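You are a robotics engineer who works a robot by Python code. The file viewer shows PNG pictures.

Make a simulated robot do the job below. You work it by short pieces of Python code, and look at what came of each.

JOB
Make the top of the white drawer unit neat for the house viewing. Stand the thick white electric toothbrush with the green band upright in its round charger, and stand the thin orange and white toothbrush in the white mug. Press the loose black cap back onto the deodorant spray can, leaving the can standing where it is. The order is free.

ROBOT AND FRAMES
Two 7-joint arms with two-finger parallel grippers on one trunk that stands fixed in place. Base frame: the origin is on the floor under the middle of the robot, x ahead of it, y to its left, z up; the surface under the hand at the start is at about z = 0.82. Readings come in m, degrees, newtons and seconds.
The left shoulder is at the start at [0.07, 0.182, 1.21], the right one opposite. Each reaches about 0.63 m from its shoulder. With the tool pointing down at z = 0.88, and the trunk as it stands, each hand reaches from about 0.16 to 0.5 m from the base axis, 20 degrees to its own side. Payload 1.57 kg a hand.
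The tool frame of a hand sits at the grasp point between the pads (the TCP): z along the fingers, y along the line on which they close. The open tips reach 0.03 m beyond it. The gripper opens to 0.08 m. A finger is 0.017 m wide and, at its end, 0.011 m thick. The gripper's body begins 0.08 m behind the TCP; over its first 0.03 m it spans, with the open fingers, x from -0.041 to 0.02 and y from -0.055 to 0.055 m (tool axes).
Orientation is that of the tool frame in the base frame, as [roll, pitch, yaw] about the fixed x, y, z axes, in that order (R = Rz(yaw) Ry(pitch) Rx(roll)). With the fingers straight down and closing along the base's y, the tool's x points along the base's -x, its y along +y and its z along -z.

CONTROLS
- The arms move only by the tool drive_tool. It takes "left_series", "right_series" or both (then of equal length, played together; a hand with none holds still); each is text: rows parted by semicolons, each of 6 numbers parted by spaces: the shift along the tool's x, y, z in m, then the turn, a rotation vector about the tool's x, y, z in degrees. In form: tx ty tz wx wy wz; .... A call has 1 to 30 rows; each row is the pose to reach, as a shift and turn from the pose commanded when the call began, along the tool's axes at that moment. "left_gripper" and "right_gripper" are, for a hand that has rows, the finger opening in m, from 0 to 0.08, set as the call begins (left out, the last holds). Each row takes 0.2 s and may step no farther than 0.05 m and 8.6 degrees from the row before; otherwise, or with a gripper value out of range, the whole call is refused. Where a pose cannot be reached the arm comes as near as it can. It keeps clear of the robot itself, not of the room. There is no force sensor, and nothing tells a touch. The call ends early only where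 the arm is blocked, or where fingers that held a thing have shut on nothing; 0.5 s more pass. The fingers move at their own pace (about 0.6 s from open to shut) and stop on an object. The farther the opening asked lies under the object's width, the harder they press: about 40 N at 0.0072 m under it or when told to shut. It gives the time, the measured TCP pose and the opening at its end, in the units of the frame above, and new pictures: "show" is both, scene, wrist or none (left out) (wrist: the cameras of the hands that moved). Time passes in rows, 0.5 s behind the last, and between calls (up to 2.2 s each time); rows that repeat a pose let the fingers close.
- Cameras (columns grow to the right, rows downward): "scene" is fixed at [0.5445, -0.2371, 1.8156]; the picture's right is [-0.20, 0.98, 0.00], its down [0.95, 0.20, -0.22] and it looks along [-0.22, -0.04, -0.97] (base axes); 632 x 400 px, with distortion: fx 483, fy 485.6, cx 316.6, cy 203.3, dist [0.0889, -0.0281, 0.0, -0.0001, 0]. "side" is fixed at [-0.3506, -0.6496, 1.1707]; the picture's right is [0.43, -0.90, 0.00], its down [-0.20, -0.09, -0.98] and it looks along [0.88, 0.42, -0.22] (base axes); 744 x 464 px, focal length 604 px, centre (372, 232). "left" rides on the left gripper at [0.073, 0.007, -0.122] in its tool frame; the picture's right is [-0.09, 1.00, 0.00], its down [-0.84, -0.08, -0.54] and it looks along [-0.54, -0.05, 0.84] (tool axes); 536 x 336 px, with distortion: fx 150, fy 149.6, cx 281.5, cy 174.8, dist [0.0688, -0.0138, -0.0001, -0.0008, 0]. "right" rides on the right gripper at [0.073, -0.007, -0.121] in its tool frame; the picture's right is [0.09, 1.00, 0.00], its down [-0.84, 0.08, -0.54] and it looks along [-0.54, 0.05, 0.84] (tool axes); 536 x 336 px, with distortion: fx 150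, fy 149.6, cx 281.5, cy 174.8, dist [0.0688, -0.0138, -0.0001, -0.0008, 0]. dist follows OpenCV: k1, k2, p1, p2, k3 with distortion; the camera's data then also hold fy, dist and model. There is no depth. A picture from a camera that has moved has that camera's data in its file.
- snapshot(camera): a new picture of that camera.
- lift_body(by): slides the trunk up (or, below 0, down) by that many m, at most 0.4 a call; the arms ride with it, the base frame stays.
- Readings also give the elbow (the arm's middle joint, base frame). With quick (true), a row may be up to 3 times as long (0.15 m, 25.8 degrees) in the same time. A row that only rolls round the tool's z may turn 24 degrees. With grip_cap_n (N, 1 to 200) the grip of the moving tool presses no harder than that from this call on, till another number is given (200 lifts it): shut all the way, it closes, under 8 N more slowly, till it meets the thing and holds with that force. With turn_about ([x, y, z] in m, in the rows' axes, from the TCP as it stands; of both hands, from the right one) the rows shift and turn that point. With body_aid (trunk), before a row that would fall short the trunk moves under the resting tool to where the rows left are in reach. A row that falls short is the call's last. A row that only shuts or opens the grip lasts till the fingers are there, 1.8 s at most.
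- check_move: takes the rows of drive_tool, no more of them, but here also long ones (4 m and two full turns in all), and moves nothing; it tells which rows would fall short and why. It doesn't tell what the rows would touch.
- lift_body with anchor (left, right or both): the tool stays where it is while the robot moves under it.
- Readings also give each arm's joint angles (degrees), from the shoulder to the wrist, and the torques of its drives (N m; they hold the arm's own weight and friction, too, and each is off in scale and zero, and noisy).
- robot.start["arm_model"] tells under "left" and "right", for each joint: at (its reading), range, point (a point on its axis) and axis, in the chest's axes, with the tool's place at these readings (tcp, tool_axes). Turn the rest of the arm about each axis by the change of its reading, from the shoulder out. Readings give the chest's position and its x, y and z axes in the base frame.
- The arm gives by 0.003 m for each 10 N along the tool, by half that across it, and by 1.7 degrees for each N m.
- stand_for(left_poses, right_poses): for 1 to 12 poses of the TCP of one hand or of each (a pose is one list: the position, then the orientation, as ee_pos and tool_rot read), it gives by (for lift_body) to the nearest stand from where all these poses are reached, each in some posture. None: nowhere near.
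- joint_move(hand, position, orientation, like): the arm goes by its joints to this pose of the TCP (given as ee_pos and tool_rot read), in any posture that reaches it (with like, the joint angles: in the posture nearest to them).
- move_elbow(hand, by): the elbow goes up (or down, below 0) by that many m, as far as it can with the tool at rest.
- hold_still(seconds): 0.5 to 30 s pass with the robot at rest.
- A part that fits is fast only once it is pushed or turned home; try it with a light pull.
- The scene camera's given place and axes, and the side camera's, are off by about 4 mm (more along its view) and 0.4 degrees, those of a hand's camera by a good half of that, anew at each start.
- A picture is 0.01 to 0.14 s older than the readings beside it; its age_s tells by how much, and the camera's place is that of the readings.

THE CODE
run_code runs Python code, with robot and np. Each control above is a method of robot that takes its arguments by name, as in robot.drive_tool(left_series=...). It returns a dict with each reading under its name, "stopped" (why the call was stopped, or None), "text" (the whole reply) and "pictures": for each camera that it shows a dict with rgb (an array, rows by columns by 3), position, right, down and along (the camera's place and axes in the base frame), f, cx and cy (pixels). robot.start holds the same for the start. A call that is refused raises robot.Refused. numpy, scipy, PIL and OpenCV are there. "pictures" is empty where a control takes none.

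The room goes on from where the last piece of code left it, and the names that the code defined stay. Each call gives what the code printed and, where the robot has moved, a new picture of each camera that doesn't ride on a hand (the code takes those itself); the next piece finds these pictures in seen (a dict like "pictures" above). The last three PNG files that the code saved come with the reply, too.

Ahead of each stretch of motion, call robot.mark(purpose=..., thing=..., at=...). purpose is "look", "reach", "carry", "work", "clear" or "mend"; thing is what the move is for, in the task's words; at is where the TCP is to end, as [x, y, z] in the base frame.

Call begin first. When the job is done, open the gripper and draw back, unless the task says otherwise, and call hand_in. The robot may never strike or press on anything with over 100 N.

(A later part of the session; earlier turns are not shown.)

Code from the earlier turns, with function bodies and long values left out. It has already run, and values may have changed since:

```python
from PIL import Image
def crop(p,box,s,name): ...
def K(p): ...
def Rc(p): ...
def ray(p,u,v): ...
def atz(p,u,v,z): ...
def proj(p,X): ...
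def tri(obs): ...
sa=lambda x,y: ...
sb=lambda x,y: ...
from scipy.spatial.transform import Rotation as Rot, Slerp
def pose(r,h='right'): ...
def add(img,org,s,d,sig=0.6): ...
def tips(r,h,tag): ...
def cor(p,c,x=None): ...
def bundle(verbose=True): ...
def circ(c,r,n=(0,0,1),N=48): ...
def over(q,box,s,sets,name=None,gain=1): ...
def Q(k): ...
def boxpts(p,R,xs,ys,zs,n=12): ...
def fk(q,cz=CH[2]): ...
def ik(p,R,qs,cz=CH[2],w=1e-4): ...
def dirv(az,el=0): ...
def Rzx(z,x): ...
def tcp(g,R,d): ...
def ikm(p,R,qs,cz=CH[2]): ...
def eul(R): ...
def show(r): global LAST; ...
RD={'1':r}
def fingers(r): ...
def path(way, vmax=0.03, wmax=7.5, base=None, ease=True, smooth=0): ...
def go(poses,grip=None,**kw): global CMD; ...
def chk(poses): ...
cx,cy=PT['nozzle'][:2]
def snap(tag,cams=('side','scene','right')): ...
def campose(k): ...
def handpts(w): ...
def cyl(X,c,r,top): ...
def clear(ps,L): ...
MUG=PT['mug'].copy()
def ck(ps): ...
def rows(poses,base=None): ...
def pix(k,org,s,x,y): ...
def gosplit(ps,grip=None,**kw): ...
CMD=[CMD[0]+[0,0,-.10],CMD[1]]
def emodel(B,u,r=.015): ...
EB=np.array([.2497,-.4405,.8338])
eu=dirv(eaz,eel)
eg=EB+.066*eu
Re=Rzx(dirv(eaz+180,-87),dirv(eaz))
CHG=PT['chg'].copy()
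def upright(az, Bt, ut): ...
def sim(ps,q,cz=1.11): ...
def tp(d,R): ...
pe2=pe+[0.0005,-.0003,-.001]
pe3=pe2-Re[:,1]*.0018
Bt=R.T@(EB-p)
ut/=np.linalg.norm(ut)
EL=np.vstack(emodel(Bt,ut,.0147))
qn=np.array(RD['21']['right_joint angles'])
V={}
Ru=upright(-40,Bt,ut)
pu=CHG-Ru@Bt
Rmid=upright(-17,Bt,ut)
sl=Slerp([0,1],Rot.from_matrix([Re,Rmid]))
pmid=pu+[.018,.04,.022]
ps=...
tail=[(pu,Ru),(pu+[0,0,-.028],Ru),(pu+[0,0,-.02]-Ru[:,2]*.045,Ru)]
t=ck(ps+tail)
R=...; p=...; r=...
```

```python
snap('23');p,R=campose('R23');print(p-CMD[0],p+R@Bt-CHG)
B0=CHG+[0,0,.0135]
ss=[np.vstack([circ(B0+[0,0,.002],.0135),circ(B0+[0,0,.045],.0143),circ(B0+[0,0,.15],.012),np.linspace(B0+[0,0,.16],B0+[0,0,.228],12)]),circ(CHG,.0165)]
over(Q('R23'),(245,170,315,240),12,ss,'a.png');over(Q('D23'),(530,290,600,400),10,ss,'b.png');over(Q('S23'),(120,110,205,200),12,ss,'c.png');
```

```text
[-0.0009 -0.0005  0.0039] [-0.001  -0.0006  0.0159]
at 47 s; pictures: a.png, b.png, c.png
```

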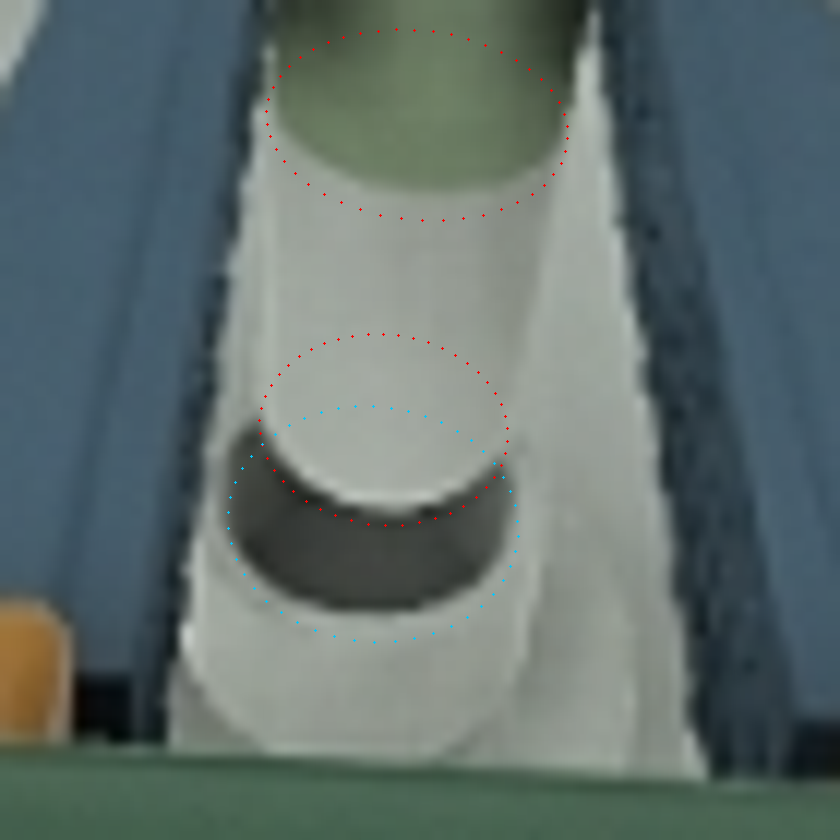

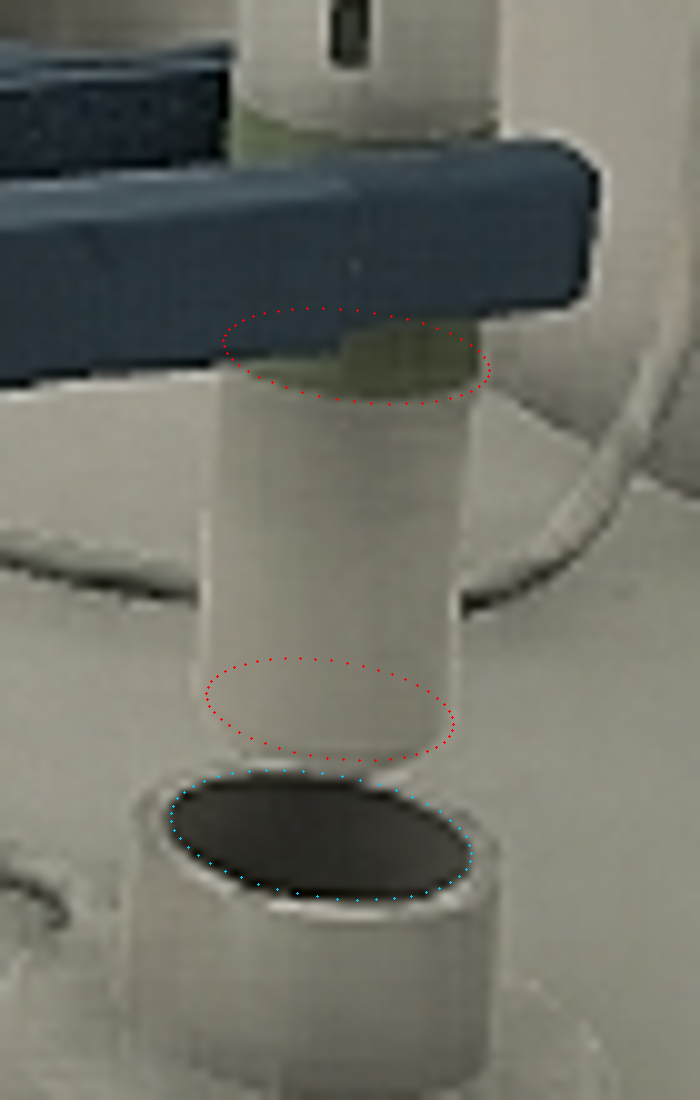

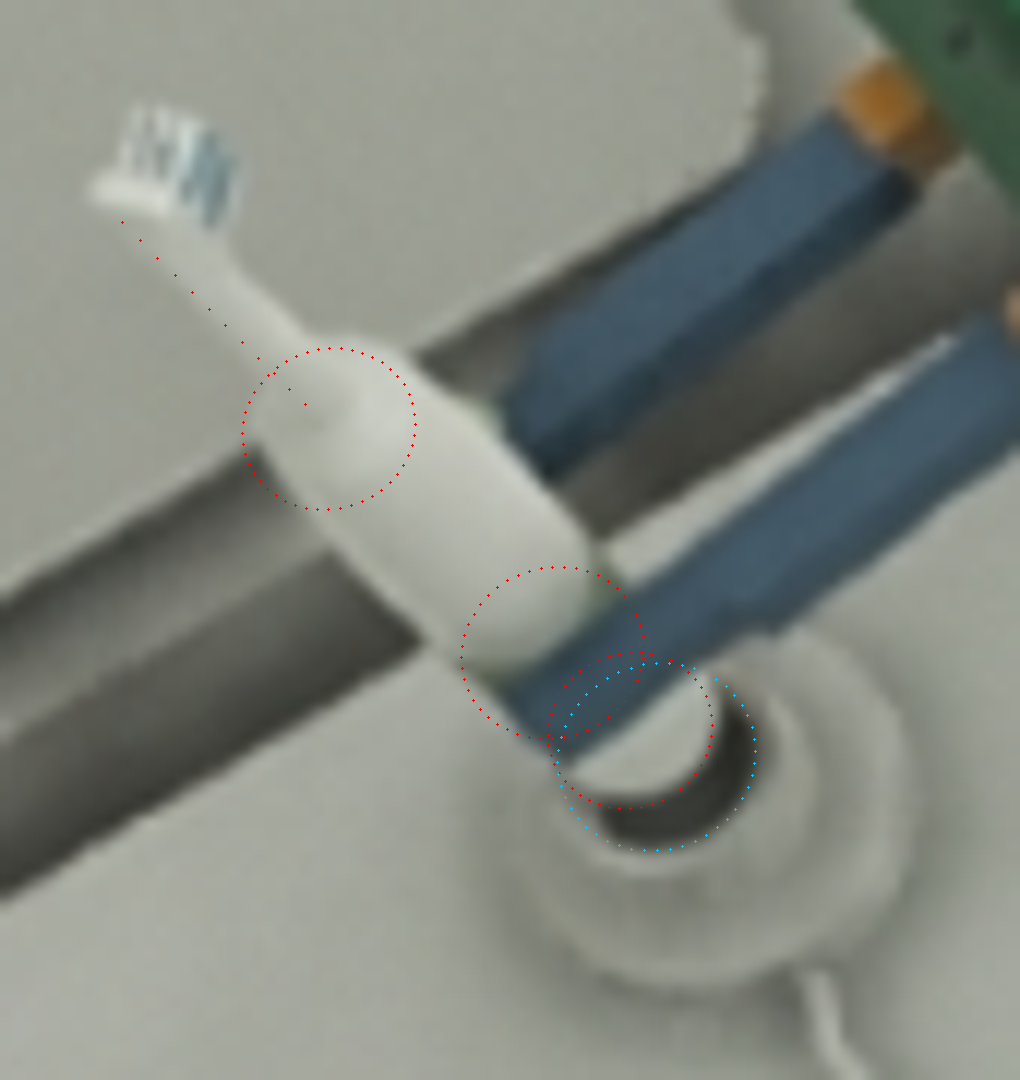

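```python
c0=CMD[0]+[.0023,-.0008,0]
ps=[(c0+[0,0,d],Ru) for d in (-.003,-.006,-.010,-.015,-.021,-.027)]
t=ck(ps+[(c0+[0,0,-.042],Ru)]);print(t)
if 'every row' in t:
    r=go(ps);RD['24']=r;snap('24');p,R=campose('R24');print(p-CMD[0],p+R@Bt-CHG)
    ss=[circ(CHG,.0165),circ(CHG,.0203)]
    Image.fromarray(np.hstack([over(Q('R24'),(245,160,315,240),9,[]),over(Q('D24'),(522,340,602,420),9,ss)])).save('b.png');over(Q('S24'),(130,120,205,200),10,ss,'c.png')
    over(Q('R21'),(335,50,450,155),8,[circ([CHG[0],CHG[1],z],.0163) for z in (.8554,.836,.832,.828)],'a.png')
```

```text
every row is in reach
{'stopped': None, 'time': 48.4, 'right_ee_pos': [0.3087, -0.5559, 0.9086], 'right_tool_rot': [179.3, -85.7, -39.0], 'right_grip_width': 0.0268, 'right_joint angles': [131.9, 135.9, -146.0, 97.9, -61.8, -24.5, -57.5], 'right_joint torques': [1.6, -3.87, 3.5, 1.65, -0.45, -0.61, -0.02], 'right_elbow': [-0.0323, -0.3437, 0.9993], "right joints allow a turn about the tool's z of": [260.0, -110.0], 'chest position': [0.0013, -0.0028, 1.1098]}
err mm [-0.4  2.8 -0.9] deg [0.04 0.13 0.3 ]
[-0.001   0.0002  0.0018] [ 0.0011 -0.0007 -0.0132]
at 48 s; pictures: scene, side, b.png, c.png, a.png
```

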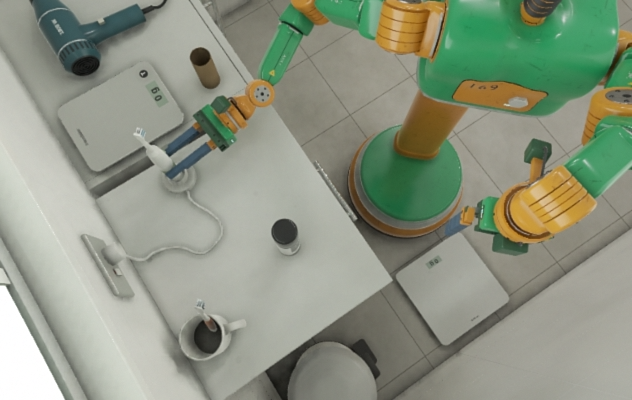

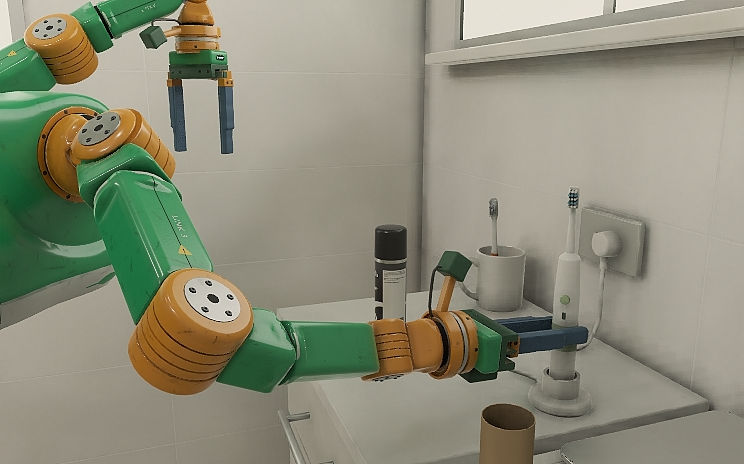

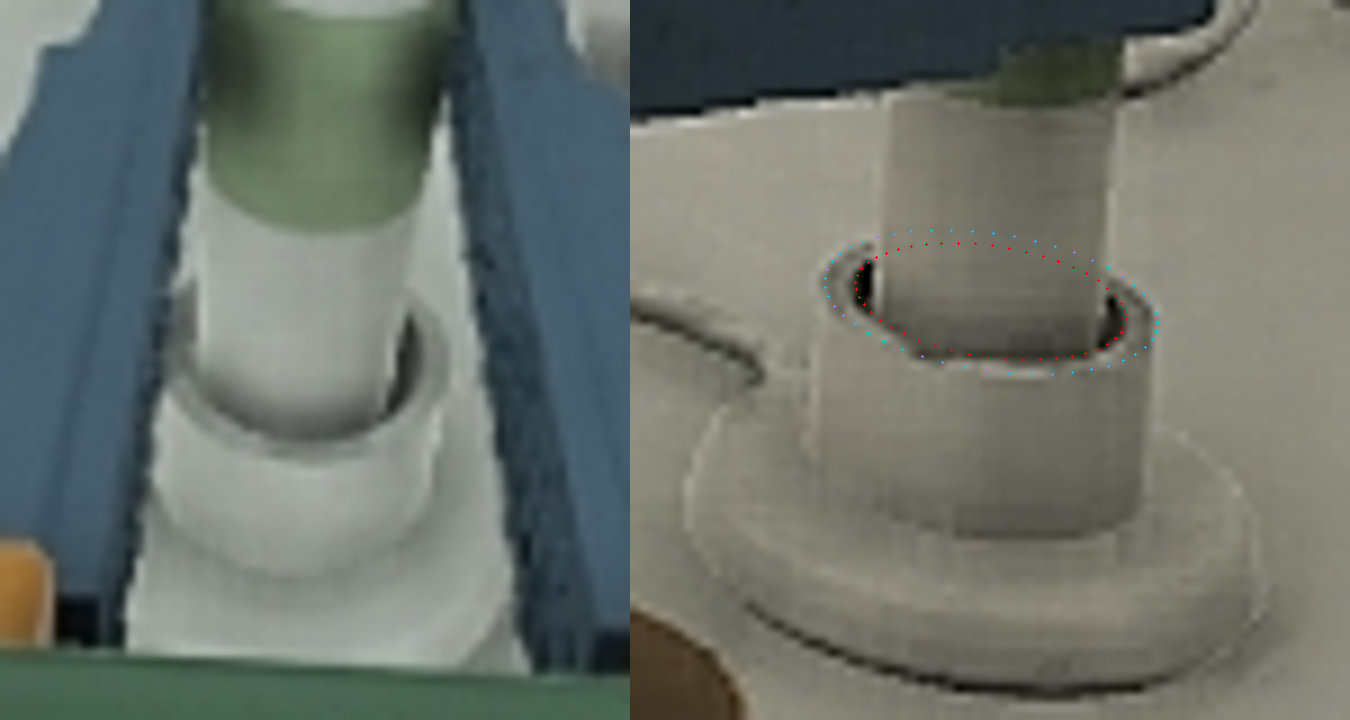

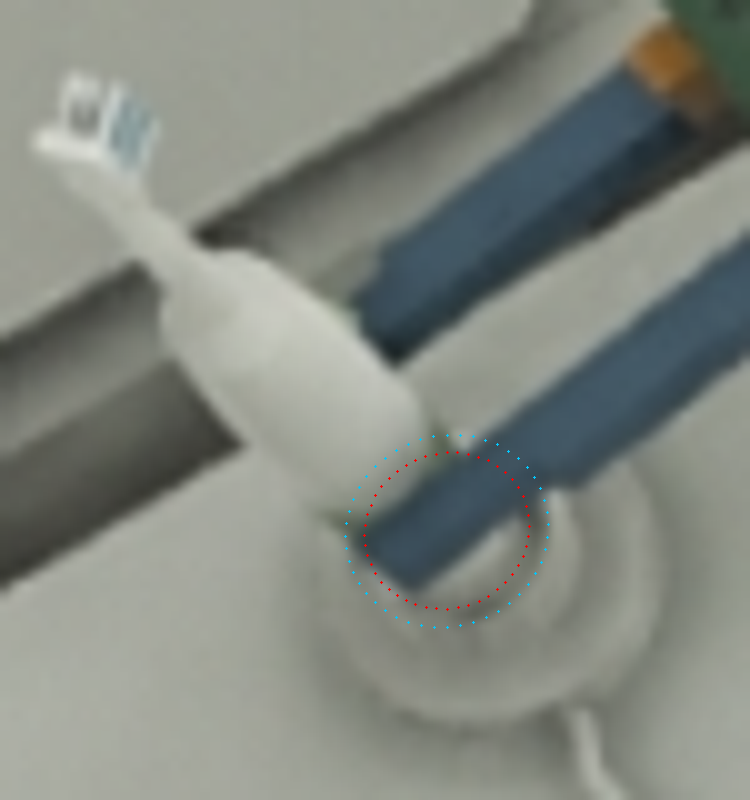

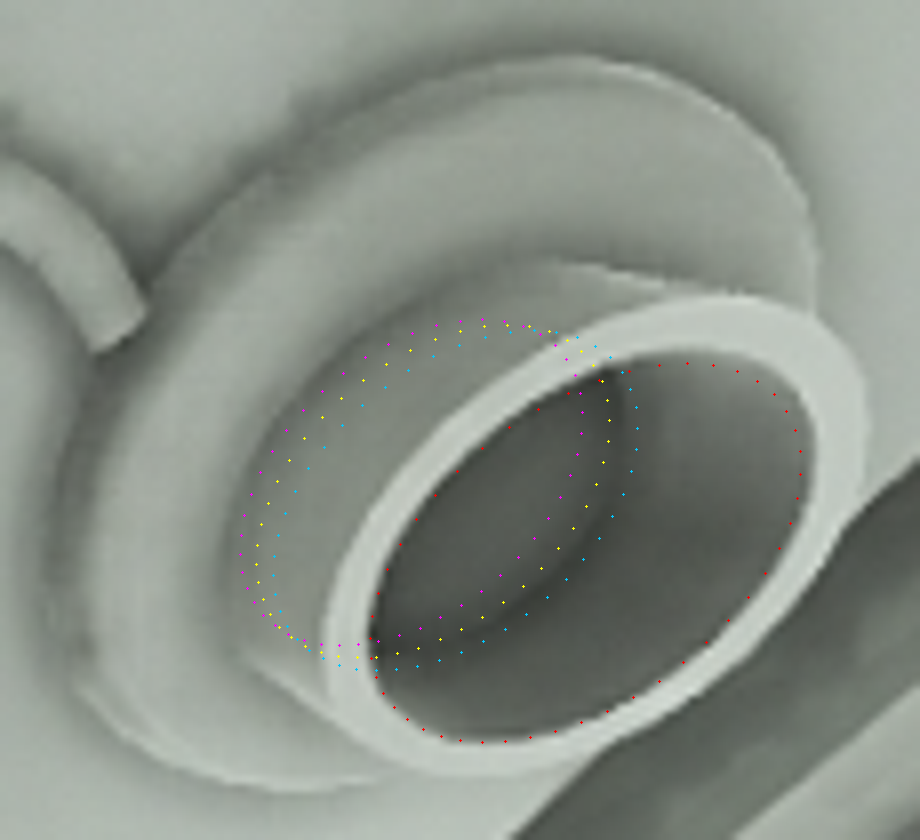

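```python
c1=CMD[0]+Ru[:,1]*.0006+dirv(-40)*.0004
r=go([(c1+[0,0,d],Ru) for d in (-.004,-.0075,-.010)]);RD['25']=r;snap('25');p,R=campose('R25');print(p-CMD[0],p+R@Bt)
Image.fromarray(np.hstack([over(Q('R25'),(245,160,315,240),9,[]),over(Q('D25'),(522,340,602,420),9,ss)])).save('b.png')
c2=CMD[0].copy();bk=-dirv(-40)
pw=path([(c2+bk*.035+[0,0,.01],Ru),(c2+bk*.085+[0,0,.05],Ru)],vmax=.022,smooth=1)
print(ck(pw));clear(pw,handpts(.06));print(sim(pw,np.array(r['right_joint angles'])))
```

```text
{'stopped': None, 'time': 49.8, 'right_ee_pos': [0.3078, -0.5596, 0.9005], 'right_tool_rot': [-179.7, -85.9, -40.2], 'right_grip_width': 0.0268, 'right_joint angles': [136.8, 139.2, -146.2, 94.6, -67.2, -20.4, -56.3], 'right_joint torques': [0.78, -4.17, 2.61, 1.09, -0.09, -0.41, -0.12], 'right_elbow': [-0.024, -0.3352, 0.9838], "right joints allow a turn about the tool's z of": [250.0, -110.0], 'chest position': [0.0011, -0.0022, 1.1096]}
err mm [-1.2 -0.2  1. ] deg [-0.03 -0.07  0.1 ]
[-0.0004  0.0001  0.003 ] [ 0.3232 -0.5716  0.8335]
every row is in reach
can mug chg tube plug wall table [0.19  0.244 0.034 0.071 0.126 0.154 0.047] [0 0 0 3 0 0 0]
[[ 135.    139.   -147.     96.    -67.    -22.    -55.      0.     -0.03   -0.34    0.99]
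 [ 127.    137.   -146.    101.    -66.    -28.    -52.      0.     -0.04   -0.34    1.  ]
 [ 116.    134.   -146.    107.    -65.    -36.    -48.      0.     -0.05   -0.35    1.03]
 [ 104.    130.   -143.    112.    -63.    -45.    -43.      0.     -0.05   -0.36    1.06]
 [  77.    119.   -135.    118.    -59.    -62.    -32.      0.     -0.02   -0.38    1.11]
 [  66.    119.   -129.    122.    -58.    -68.    -30.      0.     -0.02   -0.38    1.13]
 [  63.    120.   -128.    124.    -59.    -69.    -29.      0.     -0.02   -0.38    1.14]]
at 50 s; pictures: scene, side, b.png
```

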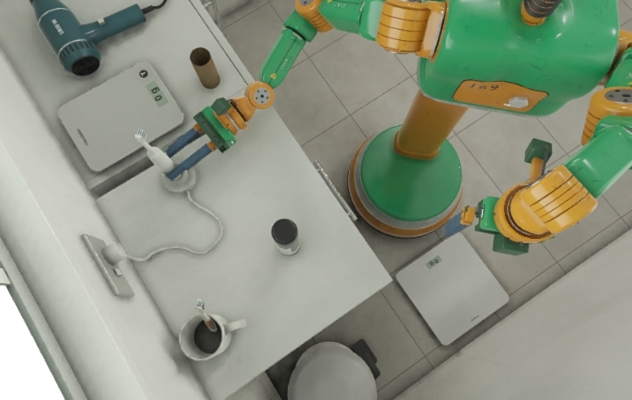

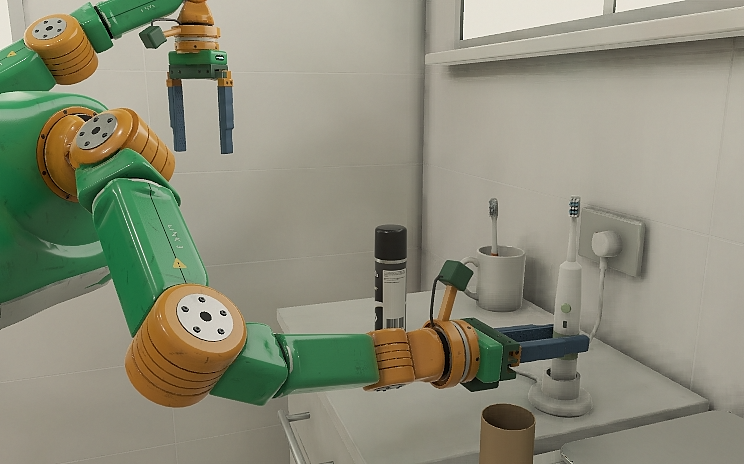

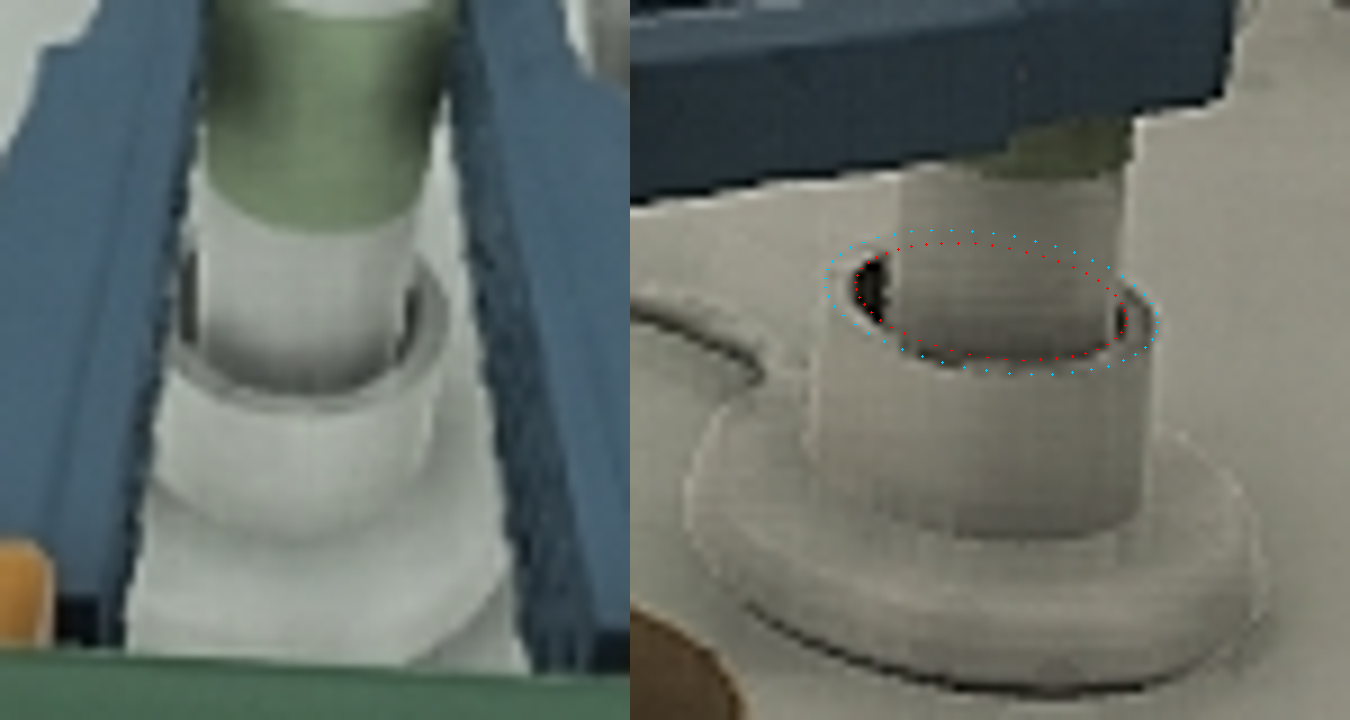

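```python
robot.mark(purpose='clear',thing='thick white electric toothbrush',at=[float(v) for v in pw[-1][0]])
r=go([tuple(CMD)]*2+pw,0.07);RD['26']=r;snap('26')
B0=np.array([CHG[0],CHG[1],.833])
ss=[np.linspace(B0+[0,0,.03],B0+[0,0,.228],25),circ(CHG,.0203),circ(MUG,.04),circ([cx,cy,.8185],.0225)]
over(Q('D26'),(350,180,650,430),4,ss,'a.png');over(Q('R26'),(0,0,536,336),2,[],'b.png')
Image.fromarray(np.hstack([over(Q(k),(20,0,340,400),2,[]) for k in ('S','S26')])).save('c.png')
```

```text
{'stopped': None, 'time': 52.5, 'right_ee_pos': [0.242, -0.5037, 0.9506], 'right_tool_rot': [-178.4, -85.6, -41.2], 'right_grip_width': 0.0706, 'right_joint angles': [95.9, 140.5, -135.1, 124.9, -61.9, -41.2, -48.0], 'right_joint torques': [0.02, -0.09, 2.94, 0.86, -0.46, -0.53, 0.0], 'right_elbow': [-0.0865, -0.3323, 1.0757], "right joints allow a turn about the tool's z of": [230.0, -140.0], 'chest position': [0.0008, -0.0027, 1.1096]}
err mm [-1.9  1.1  1.1] deg [0.24 0.1  0.4 ]
at 53 s; pictures: scene, side, a.png, b.png, c.png
```

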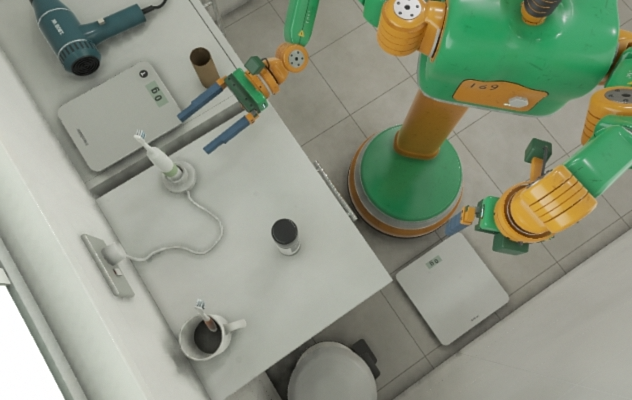

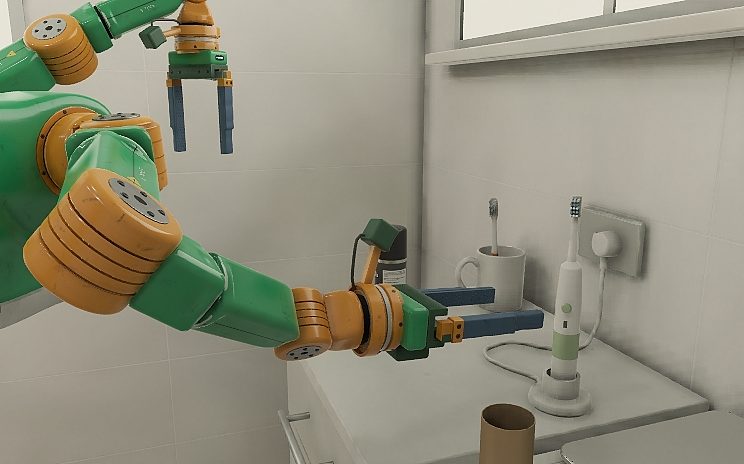

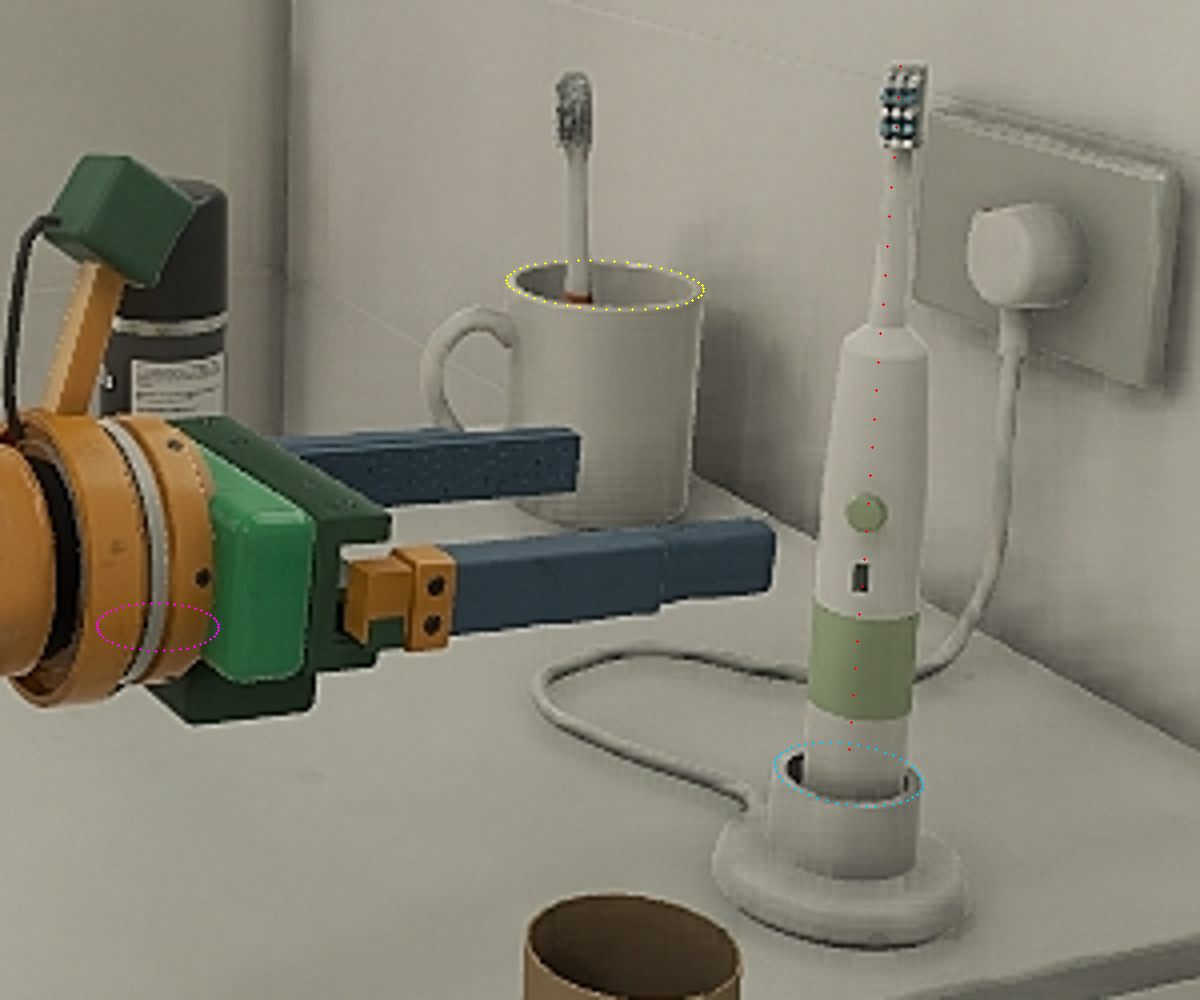

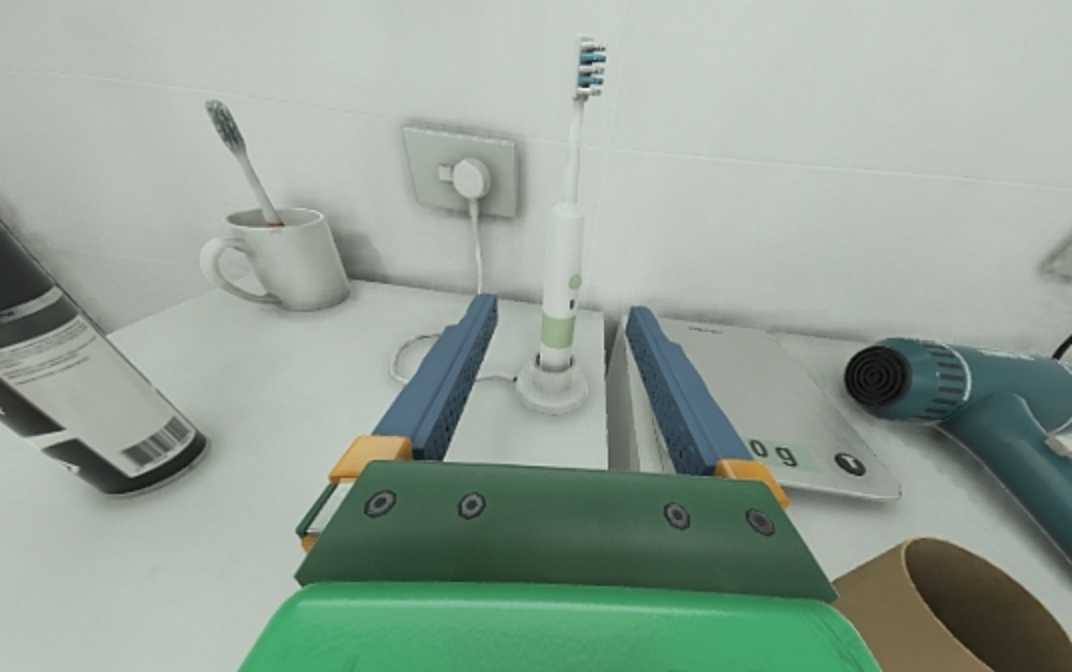

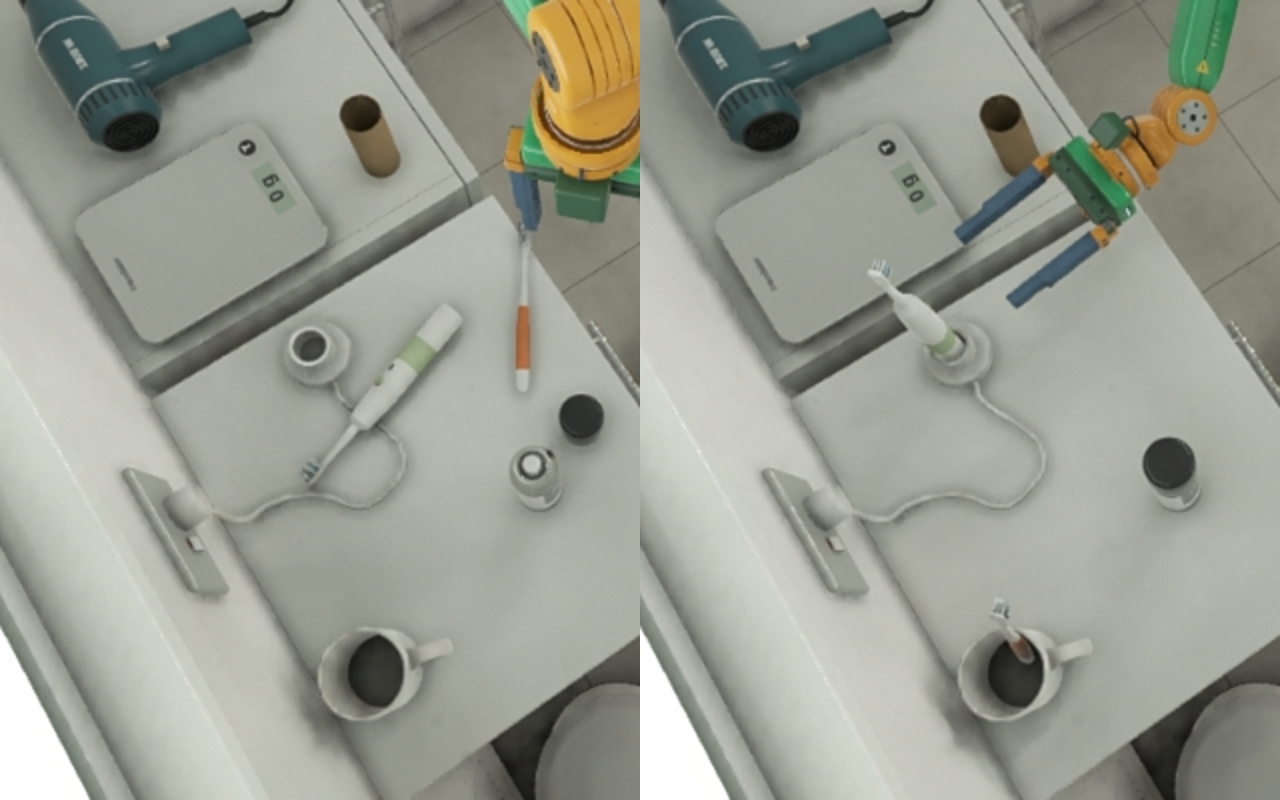

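Request:
hand_in()

```text
Handed in.
```

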